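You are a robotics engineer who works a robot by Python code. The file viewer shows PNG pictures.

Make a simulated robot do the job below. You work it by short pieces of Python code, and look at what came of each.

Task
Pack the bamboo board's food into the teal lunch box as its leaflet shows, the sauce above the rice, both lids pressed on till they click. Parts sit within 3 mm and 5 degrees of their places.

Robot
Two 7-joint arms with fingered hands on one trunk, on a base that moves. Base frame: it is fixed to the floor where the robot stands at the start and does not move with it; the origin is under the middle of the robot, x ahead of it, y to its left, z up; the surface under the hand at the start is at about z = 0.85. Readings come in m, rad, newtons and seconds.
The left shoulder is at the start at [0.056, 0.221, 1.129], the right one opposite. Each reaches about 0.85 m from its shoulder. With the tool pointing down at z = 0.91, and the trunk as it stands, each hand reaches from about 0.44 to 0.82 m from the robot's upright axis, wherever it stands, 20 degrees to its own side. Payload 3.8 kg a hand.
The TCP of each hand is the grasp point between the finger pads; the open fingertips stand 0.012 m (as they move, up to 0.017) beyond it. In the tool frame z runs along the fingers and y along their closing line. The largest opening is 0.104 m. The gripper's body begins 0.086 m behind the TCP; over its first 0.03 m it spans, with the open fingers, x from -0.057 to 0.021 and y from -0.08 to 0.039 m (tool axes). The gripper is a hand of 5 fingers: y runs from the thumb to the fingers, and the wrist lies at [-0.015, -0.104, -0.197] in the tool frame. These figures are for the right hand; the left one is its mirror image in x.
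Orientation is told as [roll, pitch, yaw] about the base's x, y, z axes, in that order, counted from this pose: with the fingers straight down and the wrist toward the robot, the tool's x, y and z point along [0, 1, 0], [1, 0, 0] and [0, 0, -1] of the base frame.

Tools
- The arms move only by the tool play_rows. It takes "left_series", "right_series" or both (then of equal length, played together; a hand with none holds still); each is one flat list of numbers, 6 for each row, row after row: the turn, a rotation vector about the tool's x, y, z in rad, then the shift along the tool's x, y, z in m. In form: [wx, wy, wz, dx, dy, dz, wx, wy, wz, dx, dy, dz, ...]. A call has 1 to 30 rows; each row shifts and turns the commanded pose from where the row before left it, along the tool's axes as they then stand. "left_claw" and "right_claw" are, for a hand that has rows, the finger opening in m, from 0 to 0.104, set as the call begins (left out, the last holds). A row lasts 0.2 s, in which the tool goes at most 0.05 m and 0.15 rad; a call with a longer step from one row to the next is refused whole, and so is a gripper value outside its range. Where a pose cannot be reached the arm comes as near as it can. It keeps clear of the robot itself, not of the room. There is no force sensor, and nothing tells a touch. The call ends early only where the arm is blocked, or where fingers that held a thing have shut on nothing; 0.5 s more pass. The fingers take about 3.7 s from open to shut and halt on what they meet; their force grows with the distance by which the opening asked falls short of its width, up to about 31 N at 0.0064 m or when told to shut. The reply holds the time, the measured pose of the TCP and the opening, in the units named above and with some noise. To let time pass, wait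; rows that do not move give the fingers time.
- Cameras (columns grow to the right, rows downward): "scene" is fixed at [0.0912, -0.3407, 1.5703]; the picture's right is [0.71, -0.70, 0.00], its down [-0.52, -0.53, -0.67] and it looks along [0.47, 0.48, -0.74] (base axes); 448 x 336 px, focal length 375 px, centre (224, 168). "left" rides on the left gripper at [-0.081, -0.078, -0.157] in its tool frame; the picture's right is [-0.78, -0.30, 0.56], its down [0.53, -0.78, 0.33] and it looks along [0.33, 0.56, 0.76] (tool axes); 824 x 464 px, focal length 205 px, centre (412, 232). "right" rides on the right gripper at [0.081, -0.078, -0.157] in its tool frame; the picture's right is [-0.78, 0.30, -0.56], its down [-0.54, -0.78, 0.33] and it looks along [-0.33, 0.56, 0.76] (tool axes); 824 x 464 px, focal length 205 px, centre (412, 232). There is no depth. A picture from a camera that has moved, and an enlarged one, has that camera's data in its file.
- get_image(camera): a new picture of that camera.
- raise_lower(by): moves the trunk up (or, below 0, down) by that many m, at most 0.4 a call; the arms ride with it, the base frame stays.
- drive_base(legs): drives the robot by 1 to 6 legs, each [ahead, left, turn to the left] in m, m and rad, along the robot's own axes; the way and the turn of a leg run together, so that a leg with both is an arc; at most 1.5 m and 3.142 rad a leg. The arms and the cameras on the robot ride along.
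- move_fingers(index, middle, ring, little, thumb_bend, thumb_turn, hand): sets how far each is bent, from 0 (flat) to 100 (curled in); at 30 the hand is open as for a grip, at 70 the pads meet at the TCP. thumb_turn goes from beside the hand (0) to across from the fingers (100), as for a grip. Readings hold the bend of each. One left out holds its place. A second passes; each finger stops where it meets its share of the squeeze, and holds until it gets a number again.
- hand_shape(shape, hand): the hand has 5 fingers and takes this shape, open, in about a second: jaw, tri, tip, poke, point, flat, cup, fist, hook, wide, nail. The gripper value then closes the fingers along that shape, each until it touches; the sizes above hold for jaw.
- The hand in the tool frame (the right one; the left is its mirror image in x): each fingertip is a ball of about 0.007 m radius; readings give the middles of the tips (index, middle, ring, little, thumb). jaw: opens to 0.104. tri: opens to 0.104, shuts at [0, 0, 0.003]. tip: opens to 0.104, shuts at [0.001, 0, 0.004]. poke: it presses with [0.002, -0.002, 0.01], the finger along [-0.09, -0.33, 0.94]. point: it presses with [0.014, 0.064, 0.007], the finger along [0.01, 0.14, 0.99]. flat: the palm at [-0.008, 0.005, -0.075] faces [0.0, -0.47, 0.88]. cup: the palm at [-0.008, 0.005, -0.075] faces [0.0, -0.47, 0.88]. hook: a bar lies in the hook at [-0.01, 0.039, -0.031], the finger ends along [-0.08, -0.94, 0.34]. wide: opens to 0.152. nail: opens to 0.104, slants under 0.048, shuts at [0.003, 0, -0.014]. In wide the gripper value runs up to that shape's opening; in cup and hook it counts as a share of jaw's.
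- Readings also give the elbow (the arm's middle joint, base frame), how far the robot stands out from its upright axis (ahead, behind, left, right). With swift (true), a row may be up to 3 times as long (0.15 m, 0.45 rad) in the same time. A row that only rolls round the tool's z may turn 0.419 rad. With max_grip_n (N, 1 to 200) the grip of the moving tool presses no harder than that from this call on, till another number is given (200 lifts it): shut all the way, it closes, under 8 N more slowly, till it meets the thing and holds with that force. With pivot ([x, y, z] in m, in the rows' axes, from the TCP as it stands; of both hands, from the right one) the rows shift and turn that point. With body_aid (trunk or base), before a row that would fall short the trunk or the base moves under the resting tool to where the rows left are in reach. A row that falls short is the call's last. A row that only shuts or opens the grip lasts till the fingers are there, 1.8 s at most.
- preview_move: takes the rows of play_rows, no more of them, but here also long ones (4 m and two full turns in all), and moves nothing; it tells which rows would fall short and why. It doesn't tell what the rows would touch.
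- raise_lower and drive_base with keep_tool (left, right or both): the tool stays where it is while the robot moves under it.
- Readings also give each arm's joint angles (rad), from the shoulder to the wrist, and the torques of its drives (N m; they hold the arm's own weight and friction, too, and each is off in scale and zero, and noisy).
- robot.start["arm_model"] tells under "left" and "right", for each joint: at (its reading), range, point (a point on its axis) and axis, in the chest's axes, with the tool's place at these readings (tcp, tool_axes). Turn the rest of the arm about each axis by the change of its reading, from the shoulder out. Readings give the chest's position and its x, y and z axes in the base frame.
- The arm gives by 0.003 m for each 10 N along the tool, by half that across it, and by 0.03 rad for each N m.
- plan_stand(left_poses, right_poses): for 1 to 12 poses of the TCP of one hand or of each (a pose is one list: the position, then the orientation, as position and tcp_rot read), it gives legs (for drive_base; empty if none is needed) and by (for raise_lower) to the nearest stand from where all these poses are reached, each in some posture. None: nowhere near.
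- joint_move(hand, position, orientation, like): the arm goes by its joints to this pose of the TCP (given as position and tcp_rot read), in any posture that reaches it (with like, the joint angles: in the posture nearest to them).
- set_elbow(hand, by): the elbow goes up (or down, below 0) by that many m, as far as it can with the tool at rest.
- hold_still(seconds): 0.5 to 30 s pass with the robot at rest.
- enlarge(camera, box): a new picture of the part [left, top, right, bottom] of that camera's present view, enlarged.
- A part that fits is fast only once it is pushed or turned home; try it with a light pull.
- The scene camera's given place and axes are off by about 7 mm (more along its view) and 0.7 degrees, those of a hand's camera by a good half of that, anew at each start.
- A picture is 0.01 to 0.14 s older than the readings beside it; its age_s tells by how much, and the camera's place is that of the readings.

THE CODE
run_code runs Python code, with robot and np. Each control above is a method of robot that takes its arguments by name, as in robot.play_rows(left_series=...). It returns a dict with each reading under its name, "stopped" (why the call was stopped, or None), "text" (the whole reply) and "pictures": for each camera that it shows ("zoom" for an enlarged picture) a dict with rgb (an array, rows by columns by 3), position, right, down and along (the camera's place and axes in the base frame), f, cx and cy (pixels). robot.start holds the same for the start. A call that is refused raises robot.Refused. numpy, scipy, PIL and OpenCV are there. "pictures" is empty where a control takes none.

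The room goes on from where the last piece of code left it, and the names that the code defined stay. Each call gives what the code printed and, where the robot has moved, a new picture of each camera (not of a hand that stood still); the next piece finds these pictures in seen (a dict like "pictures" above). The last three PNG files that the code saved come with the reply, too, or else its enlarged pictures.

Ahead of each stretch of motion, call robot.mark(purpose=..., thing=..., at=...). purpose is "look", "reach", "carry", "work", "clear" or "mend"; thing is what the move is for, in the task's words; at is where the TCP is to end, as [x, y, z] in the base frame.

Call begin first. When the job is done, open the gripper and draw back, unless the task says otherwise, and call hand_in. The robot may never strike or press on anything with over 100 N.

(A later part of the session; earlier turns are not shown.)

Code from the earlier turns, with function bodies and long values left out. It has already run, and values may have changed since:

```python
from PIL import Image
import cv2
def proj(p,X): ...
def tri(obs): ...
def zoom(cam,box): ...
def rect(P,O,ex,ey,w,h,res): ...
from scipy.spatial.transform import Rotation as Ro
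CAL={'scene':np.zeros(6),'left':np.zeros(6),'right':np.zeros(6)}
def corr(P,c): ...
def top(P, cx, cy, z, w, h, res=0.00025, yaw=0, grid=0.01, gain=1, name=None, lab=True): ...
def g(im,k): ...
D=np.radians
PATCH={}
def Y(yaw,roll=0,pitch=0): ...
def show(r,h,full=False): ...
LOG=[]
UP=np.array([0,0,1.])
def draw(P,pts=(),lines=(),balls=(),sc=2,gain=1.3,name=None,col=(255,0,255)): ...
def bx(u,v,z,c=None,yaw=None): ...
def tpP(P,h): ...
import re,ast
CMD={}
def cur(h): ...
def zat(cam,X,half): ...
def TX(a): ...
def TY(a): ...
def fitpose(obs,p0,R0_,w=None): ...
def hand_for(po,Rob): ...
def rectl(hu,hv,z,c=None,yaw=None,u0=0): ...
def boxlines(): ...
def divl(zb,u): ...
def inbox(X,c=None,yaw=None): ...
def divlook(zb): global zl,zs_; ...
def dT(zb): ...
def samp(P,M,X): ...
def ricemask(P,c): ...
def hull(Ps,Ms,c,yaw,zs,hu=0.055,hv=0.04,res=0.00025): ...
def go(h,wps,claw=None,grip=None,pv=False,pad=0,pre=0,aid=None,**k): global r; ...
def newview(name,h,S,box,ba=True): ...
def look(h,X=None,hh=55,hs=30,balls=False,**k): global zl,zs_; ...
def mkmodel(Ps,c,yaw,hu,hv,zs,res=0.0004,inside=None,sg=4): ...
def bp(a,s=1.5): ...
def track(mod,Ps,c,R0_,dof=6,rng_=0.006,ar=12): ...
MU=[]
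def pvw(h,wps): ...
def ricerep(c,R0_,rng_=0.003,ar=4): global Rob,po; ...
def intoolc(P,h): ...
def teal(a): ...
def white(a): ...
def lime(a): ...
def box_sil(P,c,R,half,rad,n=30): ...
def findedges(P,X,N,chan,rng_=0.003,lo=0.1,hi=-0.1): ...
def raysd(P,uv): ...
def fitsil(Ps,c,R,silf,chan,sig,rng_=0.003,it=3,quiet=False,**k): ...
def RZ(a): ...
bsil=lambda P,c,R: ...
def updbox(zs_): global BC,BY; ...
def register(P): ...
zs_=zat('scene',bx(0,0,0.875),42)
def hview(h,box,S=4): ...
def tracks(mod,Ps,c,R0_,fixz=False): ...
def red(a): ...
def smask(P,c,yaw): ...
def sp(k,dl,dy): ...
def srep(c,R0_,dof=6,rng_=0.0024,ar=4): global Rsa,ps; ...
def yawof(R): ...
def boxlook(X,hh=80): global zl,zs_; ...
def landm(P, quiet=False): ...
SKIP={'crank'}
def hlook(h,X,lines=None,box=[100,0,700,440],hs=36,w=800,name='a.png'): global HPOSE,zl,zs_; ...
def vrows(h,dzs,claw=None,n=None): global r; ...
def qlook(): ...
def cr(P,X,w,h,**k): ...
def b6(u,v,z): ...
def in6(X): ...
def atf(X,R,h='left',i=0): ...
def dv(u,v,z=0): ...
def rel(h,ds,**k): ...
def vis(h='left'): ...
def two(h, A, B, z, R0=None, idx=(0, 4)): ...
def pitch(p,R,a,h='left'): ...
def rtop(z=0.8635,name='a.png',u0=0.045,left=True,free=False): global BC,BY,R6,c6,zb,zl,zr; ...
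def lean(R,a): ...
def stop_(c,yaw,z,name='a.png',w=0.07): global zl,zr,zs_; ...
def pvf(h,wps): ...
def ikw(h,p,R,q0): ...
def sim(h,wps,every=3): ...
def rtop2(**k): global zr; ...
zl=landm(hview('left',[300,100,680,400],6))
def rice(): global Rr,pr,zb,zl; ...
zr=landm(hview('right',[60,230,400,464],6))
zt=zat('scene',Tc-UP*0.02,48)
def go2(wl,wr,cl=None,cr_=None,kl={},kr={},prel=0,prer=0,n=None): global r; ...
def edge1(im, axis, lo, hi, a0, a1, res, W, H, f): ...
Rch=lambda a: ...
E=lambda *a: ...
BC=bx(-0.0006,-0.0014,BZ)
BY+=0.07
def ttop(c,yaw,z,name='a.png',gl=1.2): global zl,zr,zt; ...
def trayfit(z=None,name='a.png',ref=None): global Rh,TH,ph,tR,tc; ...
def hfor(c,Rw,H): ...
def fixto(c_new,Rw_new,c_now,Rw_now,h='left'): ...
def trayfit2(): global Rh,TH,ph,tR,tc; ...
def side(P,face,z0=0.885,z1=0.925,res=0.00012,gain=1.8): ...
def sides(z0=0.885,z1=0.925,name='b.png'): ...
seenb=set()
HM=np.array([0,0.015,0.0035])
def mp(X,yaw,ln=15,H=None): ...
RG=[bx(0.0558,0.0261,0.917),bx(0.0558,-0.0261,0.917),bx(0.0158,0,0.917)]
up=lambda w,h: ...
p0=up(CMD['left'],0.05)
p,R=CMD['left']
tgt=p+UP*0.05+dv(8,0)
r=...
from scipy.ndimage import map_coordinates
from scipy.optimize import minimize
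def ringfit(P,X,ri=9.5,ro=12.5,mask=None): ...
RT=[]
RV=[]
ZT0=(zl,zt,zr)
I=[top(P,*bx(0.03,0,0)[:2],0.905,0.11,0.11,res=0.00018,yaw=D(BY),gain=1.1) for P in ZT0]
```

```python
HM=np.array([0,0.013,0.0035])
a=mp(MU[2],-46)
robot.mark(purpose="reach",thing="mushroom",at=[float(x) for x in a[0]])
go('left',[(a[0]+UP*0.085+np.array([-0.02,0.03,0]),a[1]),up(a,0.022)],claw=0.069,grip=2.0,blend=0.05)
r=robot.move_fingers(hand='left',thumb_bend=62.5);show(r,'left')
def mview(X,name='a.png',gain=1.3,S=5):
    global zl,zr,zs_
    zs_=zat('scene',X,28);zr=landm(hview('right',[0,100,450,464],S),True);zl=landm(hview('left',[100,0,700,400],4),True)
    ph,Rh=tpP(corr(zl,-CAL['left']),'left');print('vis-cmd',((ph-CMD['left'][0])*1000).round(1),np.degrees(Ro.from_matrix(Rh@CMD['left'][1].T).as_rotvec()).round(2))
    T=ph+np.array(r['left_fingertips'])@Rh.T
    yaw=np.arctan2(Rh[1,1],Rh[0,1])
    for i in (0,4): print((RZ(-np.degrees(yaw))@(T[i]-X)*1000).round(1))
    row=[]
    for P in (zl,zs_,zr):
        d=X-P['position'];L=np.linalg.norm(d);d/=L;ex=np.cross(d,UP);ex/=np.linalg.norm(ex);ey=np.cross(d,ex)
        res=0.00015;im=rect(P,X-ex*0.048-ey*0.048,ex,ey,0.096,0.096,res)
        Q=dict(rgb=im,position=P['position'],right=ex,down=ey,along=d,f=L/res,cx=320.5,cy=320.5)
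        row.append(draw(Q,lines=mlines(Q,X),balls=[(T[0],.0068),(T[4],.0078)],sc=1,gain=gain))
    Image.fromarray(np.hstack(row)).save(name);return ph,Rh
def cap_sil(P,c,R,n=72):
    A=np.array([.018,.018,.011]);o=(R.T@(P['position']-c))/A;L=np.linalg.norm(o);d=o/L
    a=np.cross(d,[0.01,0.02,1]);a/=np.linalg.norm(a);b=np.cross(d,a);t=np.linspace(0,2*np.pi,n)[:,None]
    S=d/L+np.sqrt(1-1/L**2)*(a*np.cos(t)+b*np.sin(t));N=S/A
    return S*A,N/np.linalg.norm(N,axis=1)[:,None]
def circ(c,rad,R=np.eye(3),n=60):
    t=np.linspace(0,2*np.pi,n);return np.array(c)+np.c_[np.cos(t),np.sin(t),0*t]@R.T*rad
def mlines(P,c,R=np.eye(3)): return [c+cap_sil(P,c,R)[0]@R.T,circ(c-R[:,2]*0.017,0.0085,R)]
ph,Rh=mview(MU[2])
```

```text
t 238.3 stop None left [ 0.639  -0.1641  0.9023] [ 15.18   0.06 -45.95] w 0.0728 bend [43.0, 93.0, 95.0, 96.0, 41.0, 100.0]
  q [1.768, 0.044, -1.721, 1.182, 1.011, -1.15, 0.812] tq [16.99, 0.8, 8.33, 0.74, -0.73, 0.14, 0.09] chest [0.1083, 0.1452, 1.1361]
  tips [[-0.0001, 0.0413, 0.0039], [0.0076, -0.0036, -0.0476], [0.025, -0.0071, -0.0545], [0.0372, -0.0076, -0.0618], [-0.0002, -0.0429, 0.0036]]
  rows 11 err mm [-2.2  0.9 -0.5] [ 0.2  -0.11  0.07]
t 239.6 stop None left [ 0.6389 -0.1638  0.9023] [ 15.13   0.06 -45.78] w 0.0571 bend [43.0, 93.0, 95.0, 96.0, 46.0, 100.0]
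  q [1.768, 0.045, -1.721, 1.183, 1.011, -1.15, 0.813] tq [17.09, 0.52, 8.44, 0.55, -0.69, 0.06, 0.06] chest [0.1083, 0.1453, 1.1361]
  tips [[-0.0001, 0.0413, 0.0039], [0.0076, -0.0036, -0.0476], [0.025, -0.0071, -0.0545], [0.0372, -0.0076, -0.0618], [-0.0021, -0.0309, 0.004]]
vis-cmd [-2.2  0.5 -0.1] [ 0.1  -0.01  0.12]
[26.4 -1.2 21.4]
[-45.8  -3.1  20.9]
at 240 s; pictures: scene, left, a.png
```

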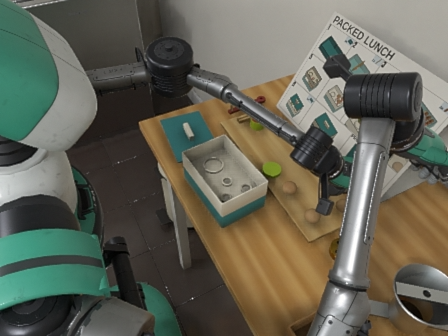

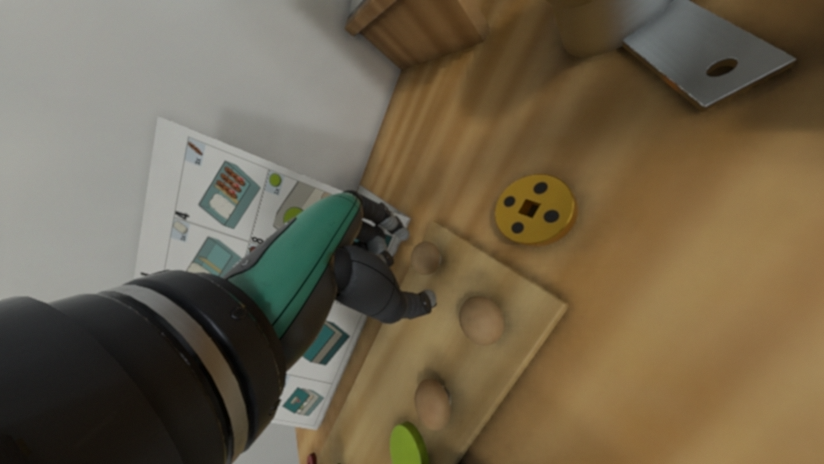

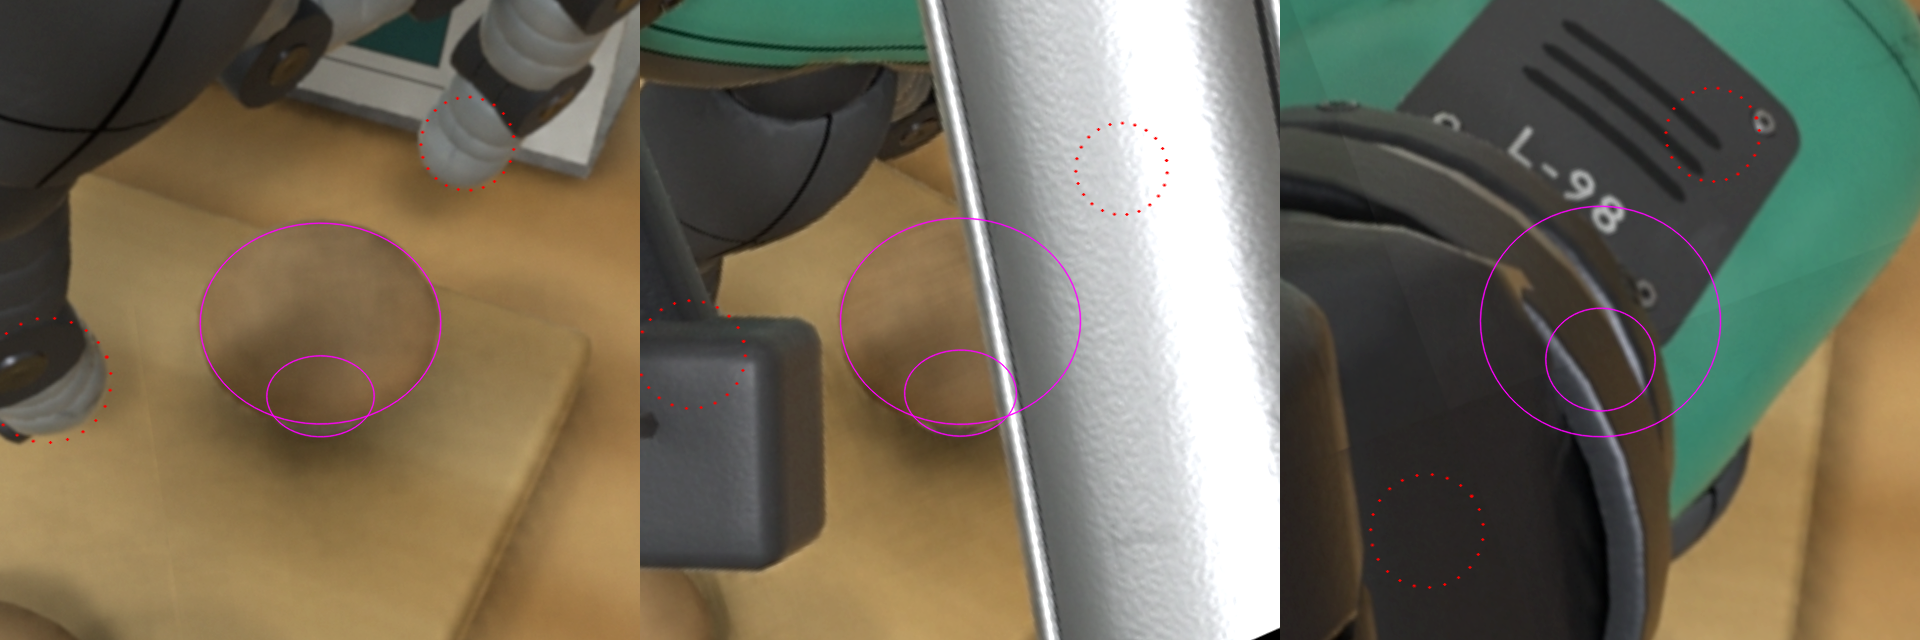

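```python
print(r['text'])
z=zoom('left',[300,200,520,324]);Image.fromarray(cv2.resize(g(z['rgb'],1.8),None,fx=2,fy=2)).save('a.png')
t=robot.preview_move(left_series=[0]*6)['text'];T=np.array(ast.literal_eval(t.split('(base frame): ')[1].split('\n')[0]));print(((T-CMD['left'][0])@CMD['left'][1]).round(4))
for i,L_ in enumerate(LOG):
    b=L_['left_bend']
    if b[4]>44: print(i,L_['clock'],b,L_['left_gripper_width'],L_['left_fingertips'][0],L_['left_fingertips'][4])
```

```text
clock: 239.6
left_position: [0.6389, -0.1638, 0.9023]
left_tcp_rot: [0.264, 0.001, -0.799]
left_gripper_width: 0.0571
left_shape: fingers
left_bend: [43.0, 93.0, 95.0, 96.0, 46.0, 100.0]
left_fingertips: [[-0.0001, 0.0413, 0.0039], [0.0076, -0.0036, -0.0476], [0.025, -0.0071, -0.0545], [0.0372, -0.0076, -0.0618], [-0.0021, -0.0309, 0.004]]
left_joint angles: [1.768, 0.045, -1.721, 1.183, 1.011, -1.15, 0.813]
left_joint torques: [17.09, 0.52, 8.44, 0.55, -0.69, 0.06, 0.06]
left_elbow: [0.497, 0.2085, 1.1341]
right_position: [0.5432, -0.2545, 1.1252]
right_tcp_rot: [-0.001, 0.003, -0.389]
right_gripper_width: 0.1035
right_shape: jaw
right_bend: [30.0, 30.0, 30.0, 30.0, 30.0, 97.0]
right_fingertips: [[0.0063, 0.0578, 0.0027], [-0.0112, 0.0583, 0.004], [-0.0277, 0.0589, -0.0009], [-0.0431, 0.0569, -0.019], [0.0, -0.0592, 0.0023]]
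right_joint angles: [1.616, 0.761, -0.836, 1.705, -2.079, 1.77, -2.45]
right_joint torques: [14.0, -0.29, 7.0, 0.47, -0.45, -0.59, 0.02]
right_elbow: [0.2027, -0.3323, 1.1239]
trunk travel left (down, up): [-0.209, 0.247]
robot x, y, heading: [0.0938, 0.1514, -0.386]
stands out: [0.676, 0.364, 0.351, 0.487]
chest position: [0.1083, 0.1453, 1.1361]
chest axes: [[0.9131, -0.3749, -0.1605], [0.3799, 0.925, 0.0001], [0.1485, -0.0611, 0.987]]
[[ 0.0009  0.0403  0.0029]
 [ 0.0079 -0.0048 -0.048 ]
 [ 0.0253 -0.0072 -0.0558]
 [ 0.0374 -0.0088 -0.0629]
 [-0.0019 -0.0318  0.0032]]
1 6.8 [63.0, 63.0, 95.0, 96.0, 63.0, 100.0] 0.0188 [-0.0075, 0.016, 0.0039] [0.0005, -0.0174, 0.0031]
2 8.1 [65.0, 65.0, 95.0, 96.0, 65.0, 100.0] 0.0142 [-0.009, 0.0137, 0.0043] [0.0001, -0.0158, 0.0034]
3 9.7 [70.0, 70.0, 98.0, 100.0, 70.0, 100.0] 0.0002 [-0.0083, 0.0073, 0.0044] [0.0, -0.006, 0.0026]
4 13.2 [70.0, 71.0, 99.0, 100.0, 70.0, 100.0] 0.0002 [-0.0095, 0.0069, 0.0038] [-0.0001, -0.0032, 0.0015]
5 15.9 [65.0, 65.0, 95.0, 97.0, 64.0, 100.0] 0.0145 [-0.0091, 0.014, 0.0038] [0.0001, -0.0145, 0.0029]
6 17.0 [65.0, 65.0, 95.0, 97.0, 64.0, 100.0] 0.0145 [-0.0091, 0.014, 0.0038] [0.0001, -0.0145, 0.0029]
7 18.3 [70.0, 70.0, 98.0, 99.0, 70.0, 100.0] 0.0 [-0.0076, 0.006, 0.0046] [0.0, -0.0065, 0.0022]
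8 19.4 [70.0, 71.0, 100.0, 100.0, 70.0, 100.0] 0.0 [-0.0076, 0.006, 0.0046] [0.0, -0.0065, 0.0022]
9 20.8 [70.0, 71.0, 100.0, 100.0, 70.0, 100.0] 0.0 [-0.0076, 0.006, 0.0046] [0.0, -0.0065, 0.0022]
10 24.5 [70.0, 71.0, 100.0, 100.0, 70.0, 100.0] 0.0 [-0.0084, 0.0054, 0.004] [0.0, -0.0065, 0.0022]
11 25.6 [70.0, 71.0, 100.0, 100.0, 70.0, 100.0] 0.0 [-0.0084, 0.0054, 0.004] [0.0, -0.0065, 0.0022]
12 26.9 [70.0, 71.0, 100.0, 100.0, 70.0, 100.0] 0.0 [-0.0084, 0.0054, 0.004] [0.0015, -0.0053, 0.0016]
13 28.1 [70.0, 71.0, 100.0, 100.0, 70.0, 100.0] 0.0 [-0.0084, 0.0054, 0.004] [0.0015, -0.0053, 0.0016]
14 31.3 [47.0, 47.0, 95.0, 96.0, 49.0, 100.0] 0.0591 [-0.0088, 0.0374, 0.0041] [-0.0002, -0.0378, 0.0015]
18 39.0 [55.0, 99.0, 100.0, 100.0, 53.0, 100.0] 0.0411 [0.0, 0.0253, 0.0048] [-0.0006, -0.0261, 0.0024]
21 46.8 [54.0, 54.0, 100.0, 100.0, 51.0, 100.0] 0.0437 [-0.009, 0.028, 0.0042] [0.0002, -0.0297, 0.003]
22 48.1 [55.0, 55.0, 100.0, 100.0, 52.0, 100.0] 0.0426 [-0.0088, 0.027, 0.0039] [0.0002, -0.0297, 0.003]
23 51.3 [55.0, 55.0, 100.0, 100.0, 52.0, 100.0] 0.0426 [-0.0088, 0.027, 0.0039] [0.0002, -0.0297, 0.003]
24 52.4 [55.0, 55.0, 100.0, 100.0, 52.0, 100.0] 0.0426 [-0.0088, 0.027, 0.0039] [0.0002, -0.0297, 0.003]
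25 54.3 [53.0, 54.0, 100.0, 100.0, 51.0, 100.0] 0.0465 [-0.0093, 0.0297, 0.0036] [0.0001, -0.0314, 0.0027]
26 55.5 [52.0, 52.0, 96.0, 97.0, 51.0, 100.0] 0.0471 [-0.0093, 0.0297, 0.0036] [0.0001, -0.0314, 0.0027]
30 63.6 [50.0, 93.0, 95.0, 96.0, 46.0, 100.0] 0.0551 [0.0002, 0.0316, 0.0035] [0.0004, -0.0355, 0.003]
42 102.7 [39.0, 72.0, 98.0, 100.0, 48.0, 100.0] 0.0744 [-0.0051, 0.0486, 0.0041] [0.0022, -0.0408, 0.0019]
43 105.0 [39.0, 72.0, 98.0, 100.0, 48.0, 100.0] 0.0745 [-0.0057, 0.048, 0.0036] [0.0022, -0.0408, 0.0019]
44 106.4 [40.0, 72.0, 98.0, 100.0, 48.0, 100.0] 0.073 [-0.0068, 0.0456, 0.0027] [0.0022, -0.0408, 0.0019]
45 107.7 [39.0, 72.0, 98.0, 100.0, 48.0, 100.0] 0.0738 [-0.0055, 0.0462, 0.0038] [0.0022, -0.0408, 0.0019]
46 109.0 [40.0, 72.0, 98.0, 100.0, 48.0, 100.0] 0.0724 [-0.0061, 0.0459, 0.0044] [0.0022, -0.0408, 0.0019]
47 110.3 [40.0, 72.0, 98.0, 100.0, 48.0, 100.0] 0.0727 [-0.005, 0.0467, 0.0033] [0.0022, -0.0408, 0.0019]
48 111.3 [40.0, 72.0, 98.0, 100.0, 48.0, 100.0] 0.0727 [-0.005, 0.0467, 0.0033] [0.0022, -0.0408, 0.0019]
49 113.6 [45.0, 72.0, 98.0, 100.0, 49.0, 100.0] 0.0665 [-0.0054, 0.0398, 0.0038] [0.0022, -0.0408, 0.0019]
50 114.8 [45.0, 72.0, 98.0, 100.0, 49.0, 100.0] 0.0665 [-0.0054, 0.0398, 0.0038] [0.0022, -0.0408, 0.0019]
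51 116.2 [45.0, 72.0, 98.0, 100.0, 49.0, 100.0] 0.0666 [-0.0054, 0.0398, 0.0038] [0.0033, -0.0407, 0.002]
52 117.7 [45.0, 72.0, 98.0, 100.0, 49.0, 100.0] 0.0673 [-0.0054, 0.0398, 0.0038] [0.0038, -0.0429, 0.0018]
53 118.5 [45.0, 72.0, 98.0, 100.0, 50.0, 100.0] 0.0662 [-0.0054, 0.0398, 0.0038] [0.0043, -0.0399, 0.0019]
54 119.7 [45.0, 72.0, 98.0, 100.0, 50.0, 100.0] 0.0656 [-0.0054, 0.0398, 0.0038] [0.0034, -0.039, 0.0021]
85 176.6 [50.0, 93.0, 95.0, 96.0, 51.0, 100.0] 0.0507 [0.0002, 0.0317, 0.0034] [0.0003, -0.0332, 0.0026]
86 177.5 [50.0, 93.0, 95.0, 96.0, 51.0, 100.0] 0.0507 [0.0002, 0.0317, 0.0034] [0.0003, -0.0332, 0.0026]
87 178.7 [50.0, 93.0, 95.0, 96.0, 51.0, 100.0] 0.0507 [0.0002, 0.0317, 0.0034] [0.0003, -0.0332, 0.0026]
at 240 s; pictures: scene, a.png
```

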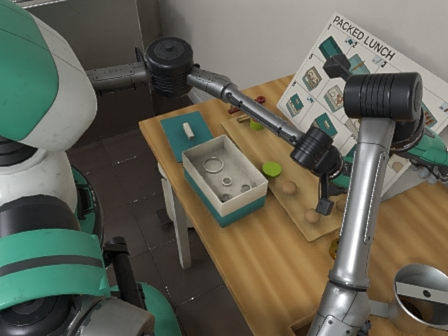

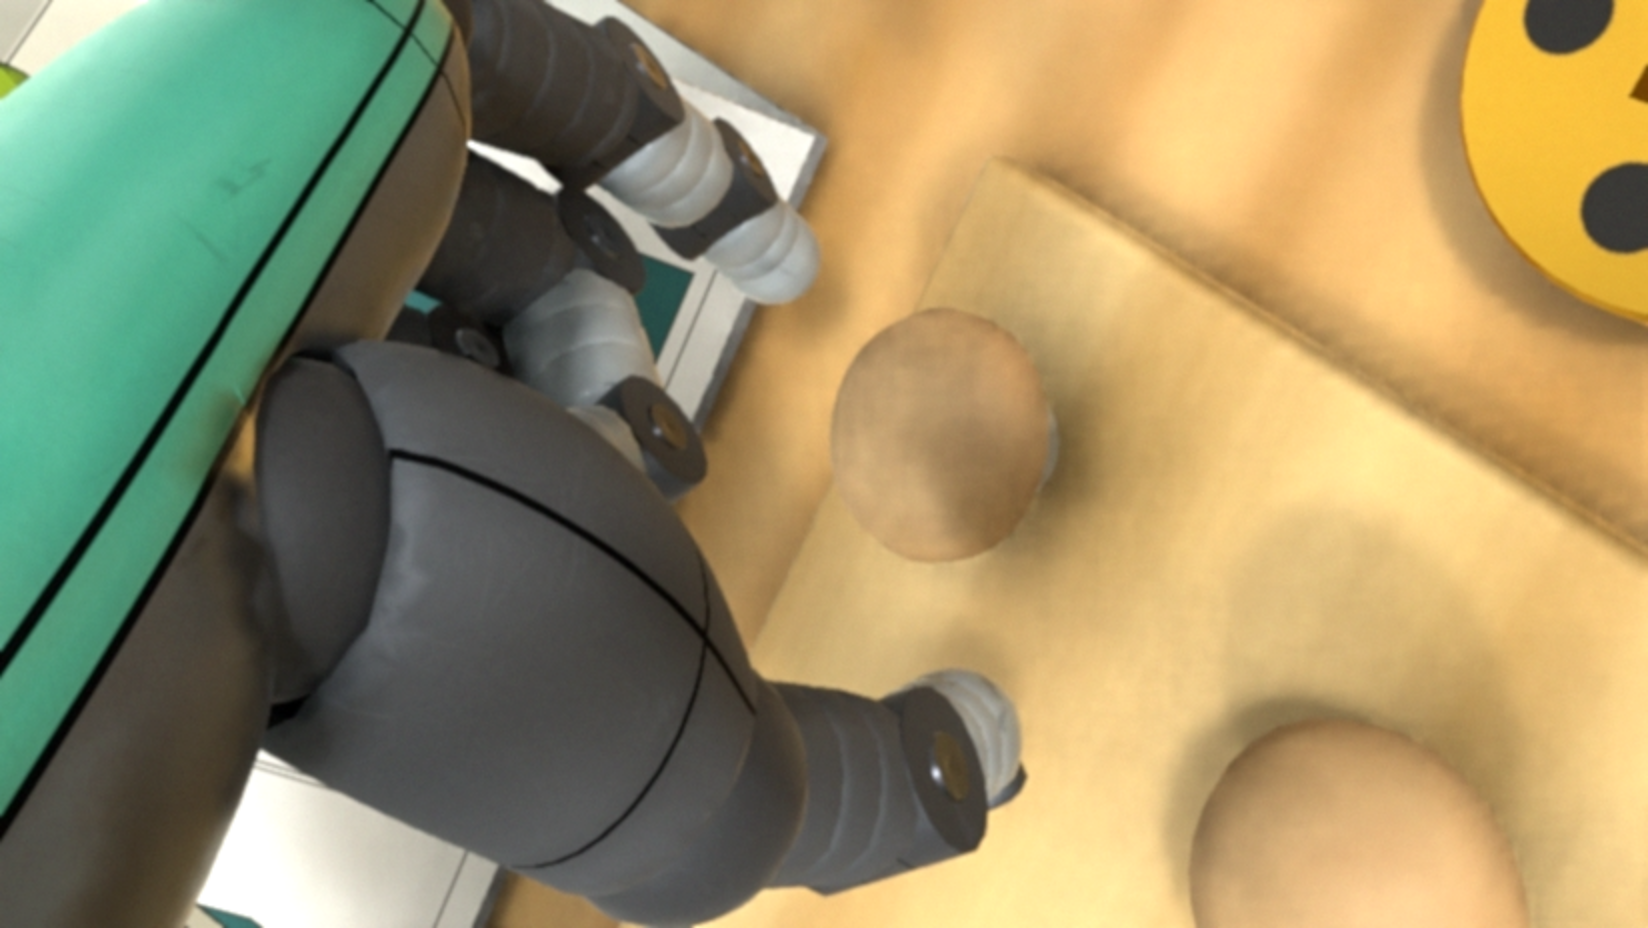

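```python
a=mp(MU[2],-46);off=np.array([0.0018,-0.0003,0.0])
go('left',[(a[0]+off,a[1])],grip=6,first=0.008,end=0.005)
ph,Rh=mview(MU[2])
```

```text
t 240.8 stop None left [ 0.6419 -0.1642  0.8831] [ 15.13   0.06 -45.78] w 0.0463 bend [43.0, 93.0, 95.0, 96.0, 63.0, 100.0]
  q [1.751, 0.031, -1.761, 1.157, 1.005, -1.108, 0.829] tq [16.52, -0.07, 8.07, 0.41, -0.73, 0.13, 0.05] chest [0.1085, 0.1449, 1.1361]
  tips [[-0.0001, 0.0413, 0.0039], [0.0076, -0.0036, -0.0476], [0.025, -0.0071, -0.0545], [0.0372, -0.0076, -0.0618], [-0.0026, -0.0199, 0.004]]
  rows 4 err mm [-1.9  0.7  1.3] [ 0.11 -0.08  0.2 ]
vis-cmd [-1.1  0.1  1.4] [0.11 0.02 0.13]
[28.9  0.4  0.9]
[-32.3  -2.    0.3]
at 241 s; pictures: scene, left, a.png
```

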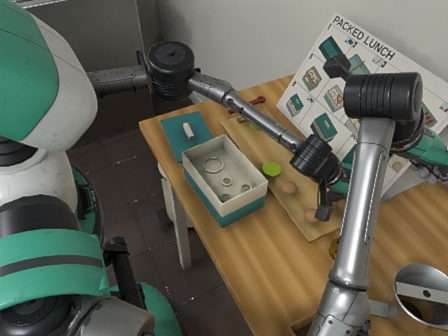

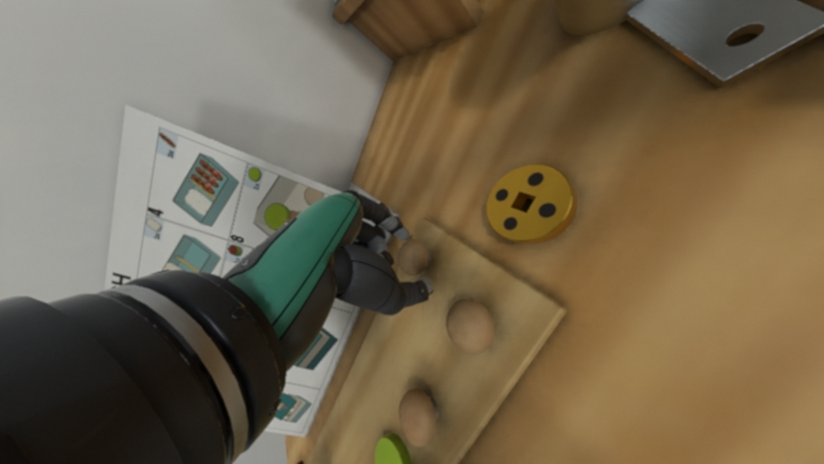

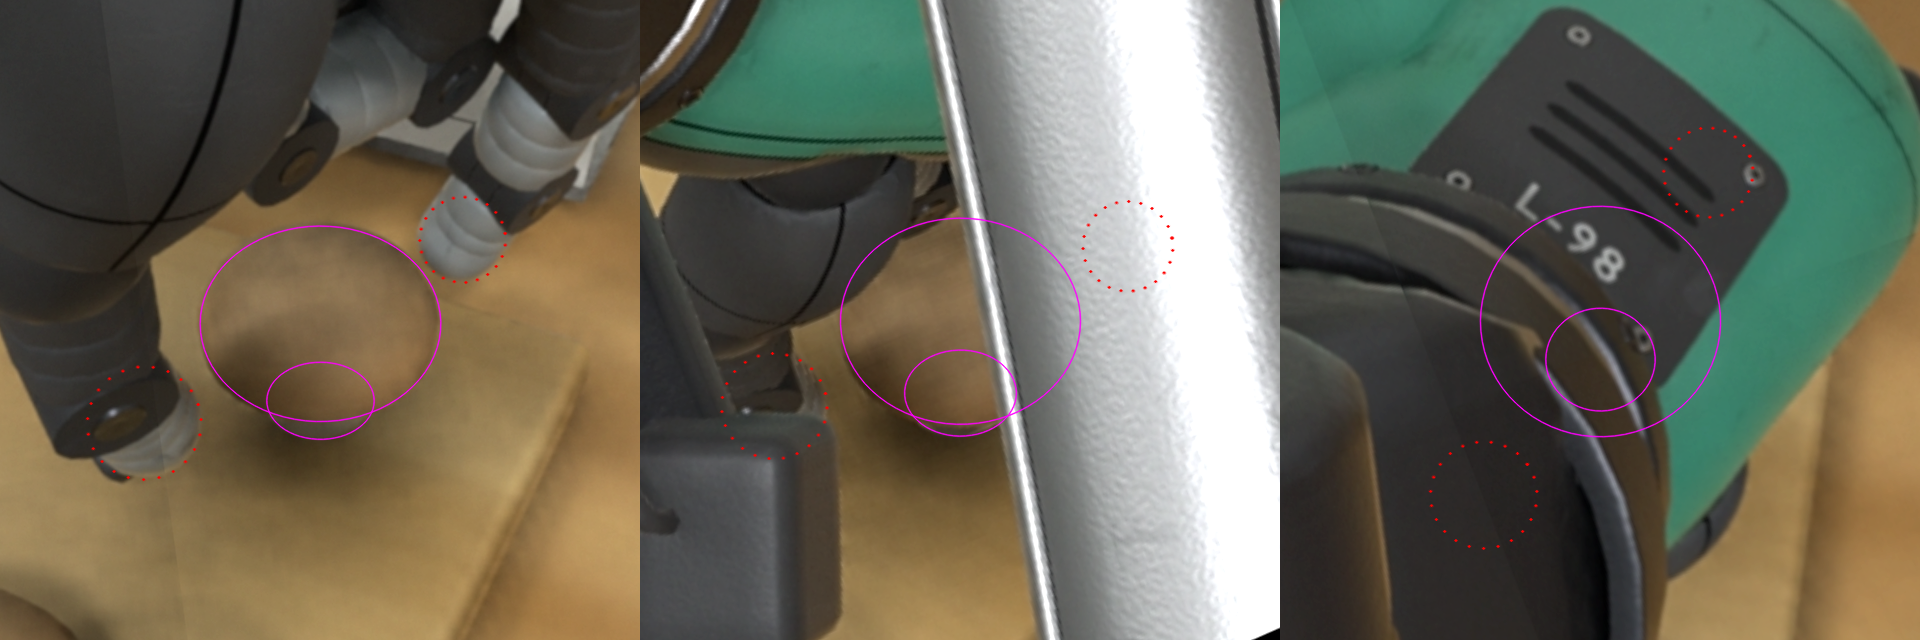

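```python
r=robot.move_fingers(hand='left',thumb_bend=66,index=45.3);show(r,'left')
ph,Rh=mview(MU[2])
```

```text
t 241.7 stop None left [ 0.6419 -0.1644  0.8827] [ 15.13   0.06 -45.78] w 0.0388 bend [44.0, 93.0, 95.0, 96.0, 66.0, 100.0]
  q [1.749, 0.031, -1.761, 1.155, 1.004, -1.108, 0.829] tq [17.67, 0.75, 8.56, 0.31, -0.69, 0.09, 0.03] chest [0.1086, 0.1448, 1.1361]
  tips [[-0.0054, 0.0397, 0.0038], [0.0076, -0.0036, -0.0476], [0.025, -0.0071, -0.0545], [0.0372, -0.0076, -0.0618], [-0.0034, -0.0134, 0.0024]]
vis-cmd [-1.  -0.2  0.9] [0.11 0.01 0.12]
[27.6 -4.9 -0.8]
[-25.5  -3.3   1.1]
at 242 s; pictures: scene, left, a.png
```

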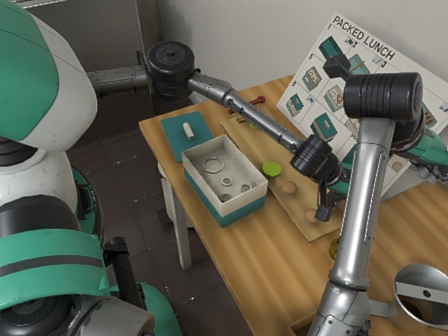

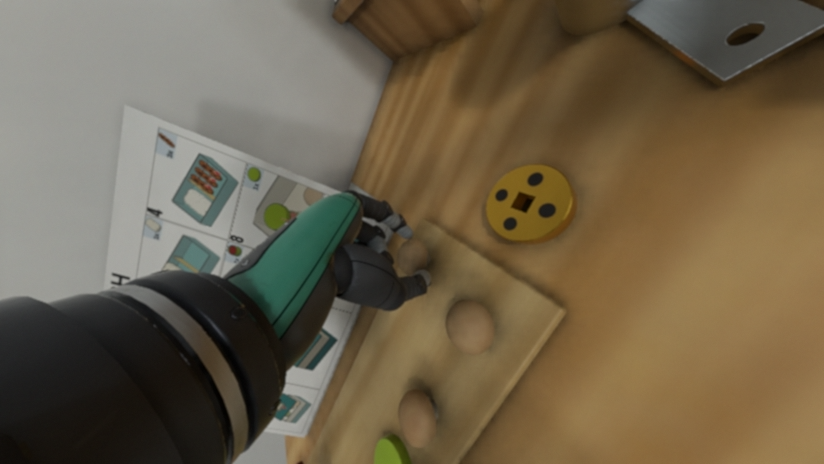

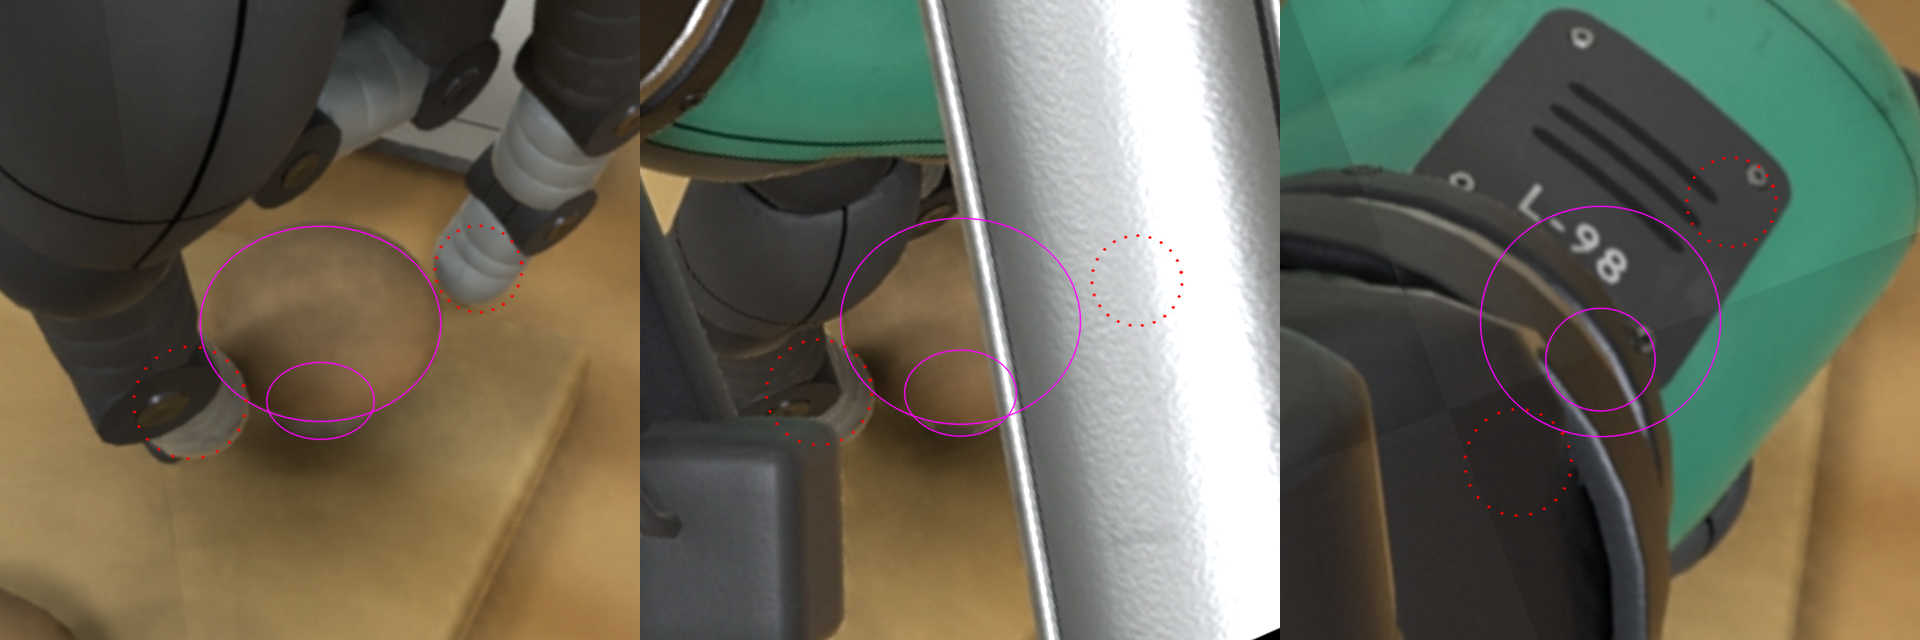

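```python
p,R=CMD['left'];d=RZ(-46)@np.array([-0.0010,0.0038,-0.0005])
go('left',[(p+d,R)],first=0.005,end=0.005)
ph,Rh=mview(MU[2],'b.png')
r=robot.move_fingers(hand='left',thumb_bend=67.5,index=47.5);show(r,'left')
ph,Rh=mview(MU[2])
```

```text
t 242.4 stop None left [ 0.6438 -0.1628  0.8829] [ 15.13   0.   -45.89] w 0.0376 bend [45.0, 93.0, 95.0, 96.0, 66.0, 100.0]
  q [1.751, 0.038, -1.761, 1.164, 1.004, -1.108, 0.829] tq [17.41, 0.75, 8.94, -0.06, -0.57, 0.09, -0.04] chest [0.1086, 0.1449, 1.1361]
  tips [[-0.0066, 0.0388, 0.0042], [0.0076, -0.0036, -0.0476], [0.025, -0.0071, -0.0545], [0.0372, -0.0076, -0.0618], [-0.0034, -0.0134, 0.0024]]
  rows 2 err mm [-2.1 -1.2  1.8] [ 0.07 -0.07  0.14]
vis-cmd [-1.9 -1.5  2. ] [ 0.07 -0.01  0.1 ]
[26.  -3.6 -0.9]
[-26.2  -1.    1.7]
t 243.3 stop None left [ 0.6443 -0.1628  0.8832] [ 15.07   0.11 -45.72] w 0.0348 bend [46.0, 93.0, 95.0, 96.0, 67.0, 100.0]
  q [1.751, 0.04, -1.759, 1.162, 1.005, -1.108, 0.827] tq [16.86, 0.31, 8.3, 0.31, -0.64, 0.02, 0.11] chest [0.1086, 0.1448, 1.1361]
  tips [[-0.0054, 0.0375, 0.0036], [0.0076, -0.0036, -0.0476], [0.025, -0.0071, -0.0545], [0.0372, -0.0076, -0.0618], [-0.0026, -0.0119, 0.0035]]
vis-cmd [-1.4 -1.4  2.5] [0.11 0.01 0.14]
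[25.  -2.2  0.4]
[-24.4   0.4   1.3]
at 243 s; pictures: scene, left, b.png, a.png
```

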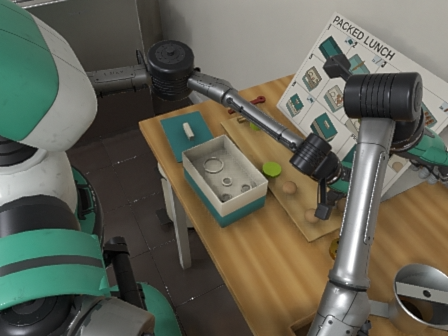

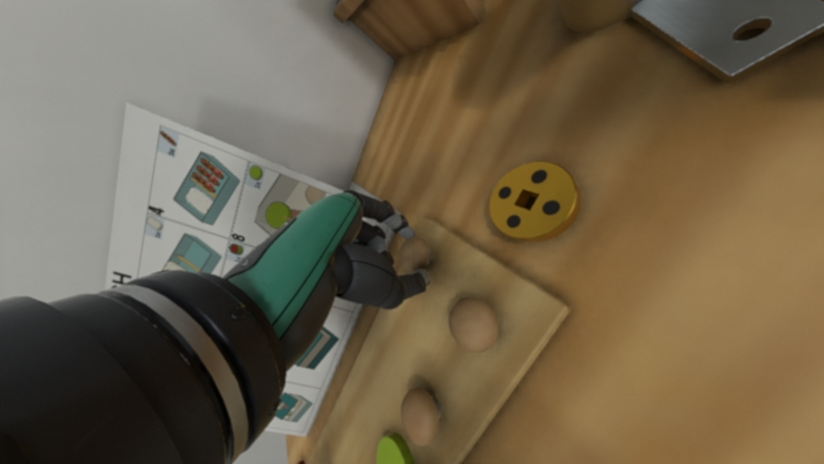

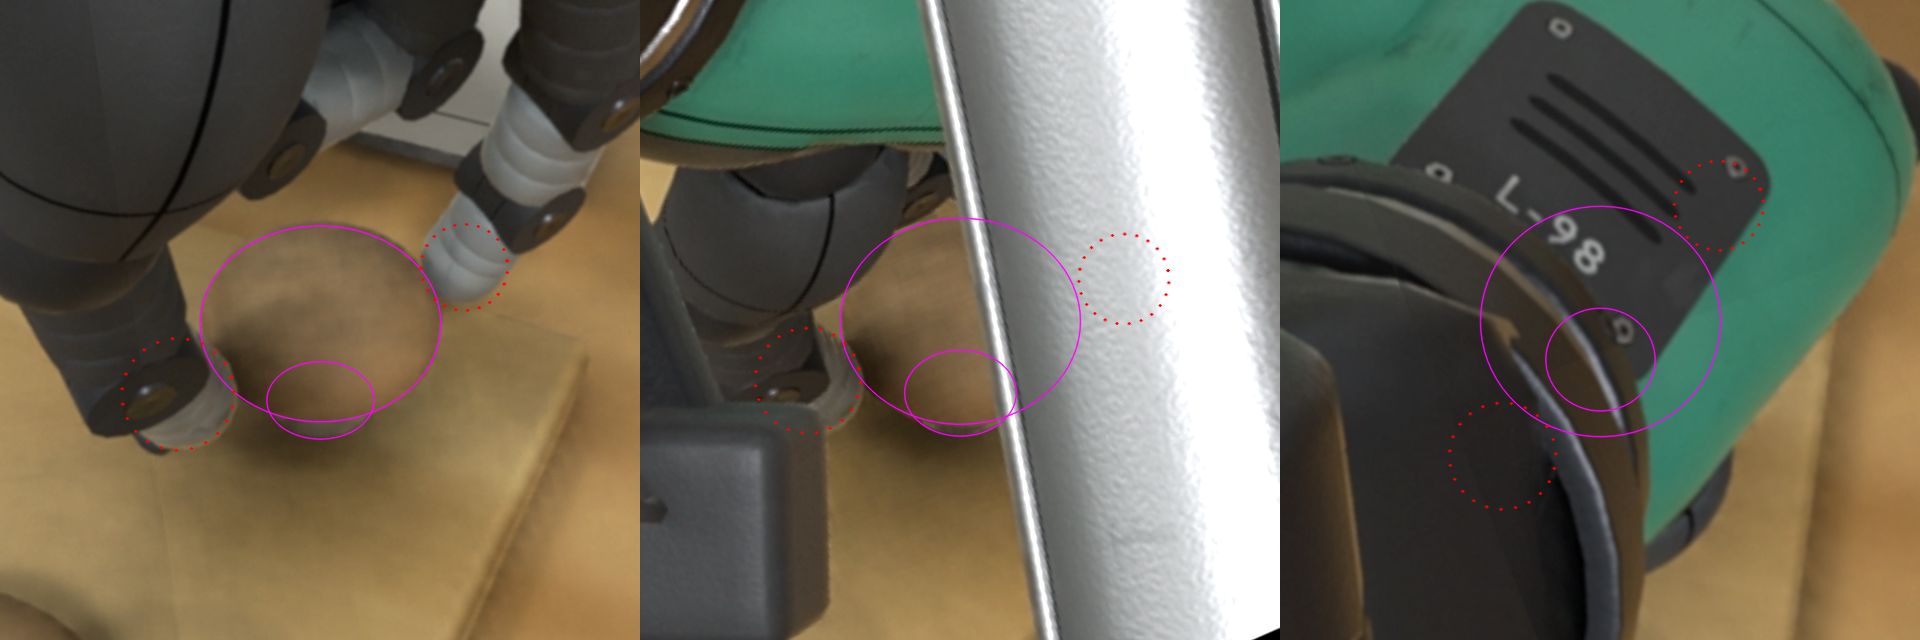

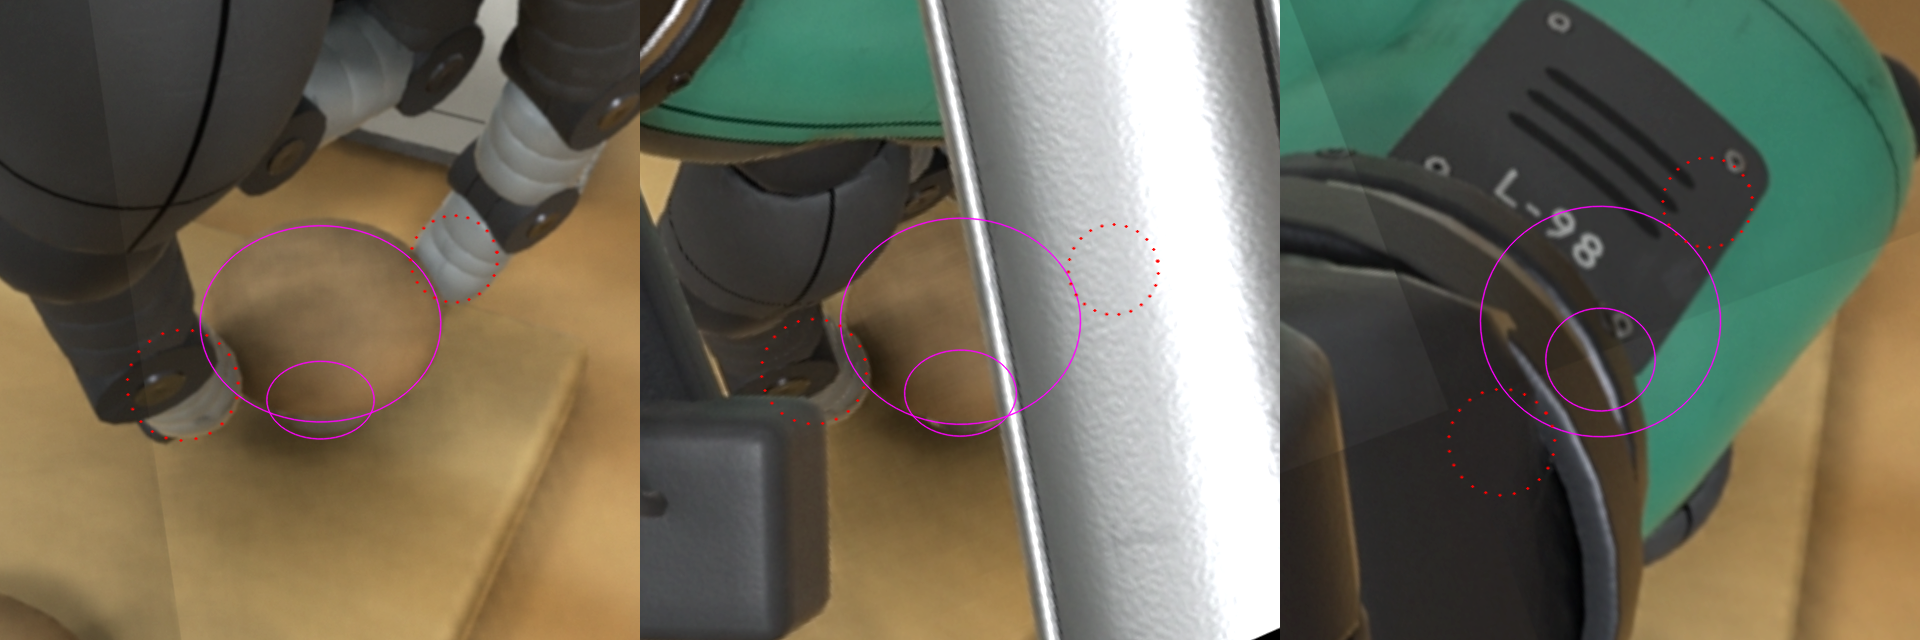

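```python
r=robot.move_fingers(hand='left',thumb_bend=68.1,index=48.6);show(r,'left')
ph,Rh=mview(MU[2],'b.png');zl_g=zl;HG=(Rh.T@(MU[2]-ph),Rh.T)
b=mp(RT[0]+UP*0.010,-46,H=HG[0])
robot.mark(purpose="carry",thing="mushroom",at=[float(x) for x in b[0]])
go('left',[up(CMD['left'],0.045)],first=0.006,end=0.015)
p,R=cur('left');ph,Rh=mview(p+R@HG[0]);print(HG[0])
```

```text
t 244.5 stop None left [ 0.6442 -0.1628  0.8832] [ 15.07   0.11 -45.72] w 0.0335 bend [48.0, 93.0, 95.0, 96.0, 67.0, 100.0]
  q [1.751, 0.038, -1.759, 1.162, 1.005, -1.108, 0.827] tq [17.05, 0.05, 8.66, -0.12, -0.59, 0.07, 0.06] chest [0.1086, 0.1448, 1.1361]
  tips [[-0.0063, 0.0351, 0.0038], [0.0076, -0.0036, -0.0476], [0.025, -0.0071, -0.0545], [0.0372, -0.0076, -0.0618], [-0.0008, -0.0128, 0.0047]]
vis-cmd [-1.5 -1.4  2.5] [0.11 0.01 0.13]
[22.5 -3.1  0. ]
[-25.4   2.4   0.7]
t 246.0 stop None left [ 0.6453 -0.161   0.9261] [ 15.13  -0.11 -45.89] w 0.0323 bend [46.0, 93.0, 95.0, 96.0, 69.0, 100.0]
  q [1.805, 0.059, -1.702, 1.187, 1.047, -1.169, 0.78] tq [17.05, 0.05, 8.85, -0.33, -0.58, 0.11, 0.0] chest [0.1086, 0.1447, 1.1361]
  tips [[-0.0081, 0.0398, 0.0036], [0.0076, -0.0036, -0.0476], [0.025, -0.0071, -0.0545], [0.0372, -0.0076, -0.0618], [0.0008, -0.0086, 0.0024]]
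  rows 5 err mm [ 0.2  0.9 -0.5] [ 0.02 -0.13  0.15]
vis-cmd [-0.5  0.8  0.1] [ 0.09 -0.04  0.13]
[26.8 -5.5  0.4]
[-21.6   2.8   3.9]
[-0.0033  0.0126  0.0047]
at 246 s; pictures: scene, left, b.png, a.png
```

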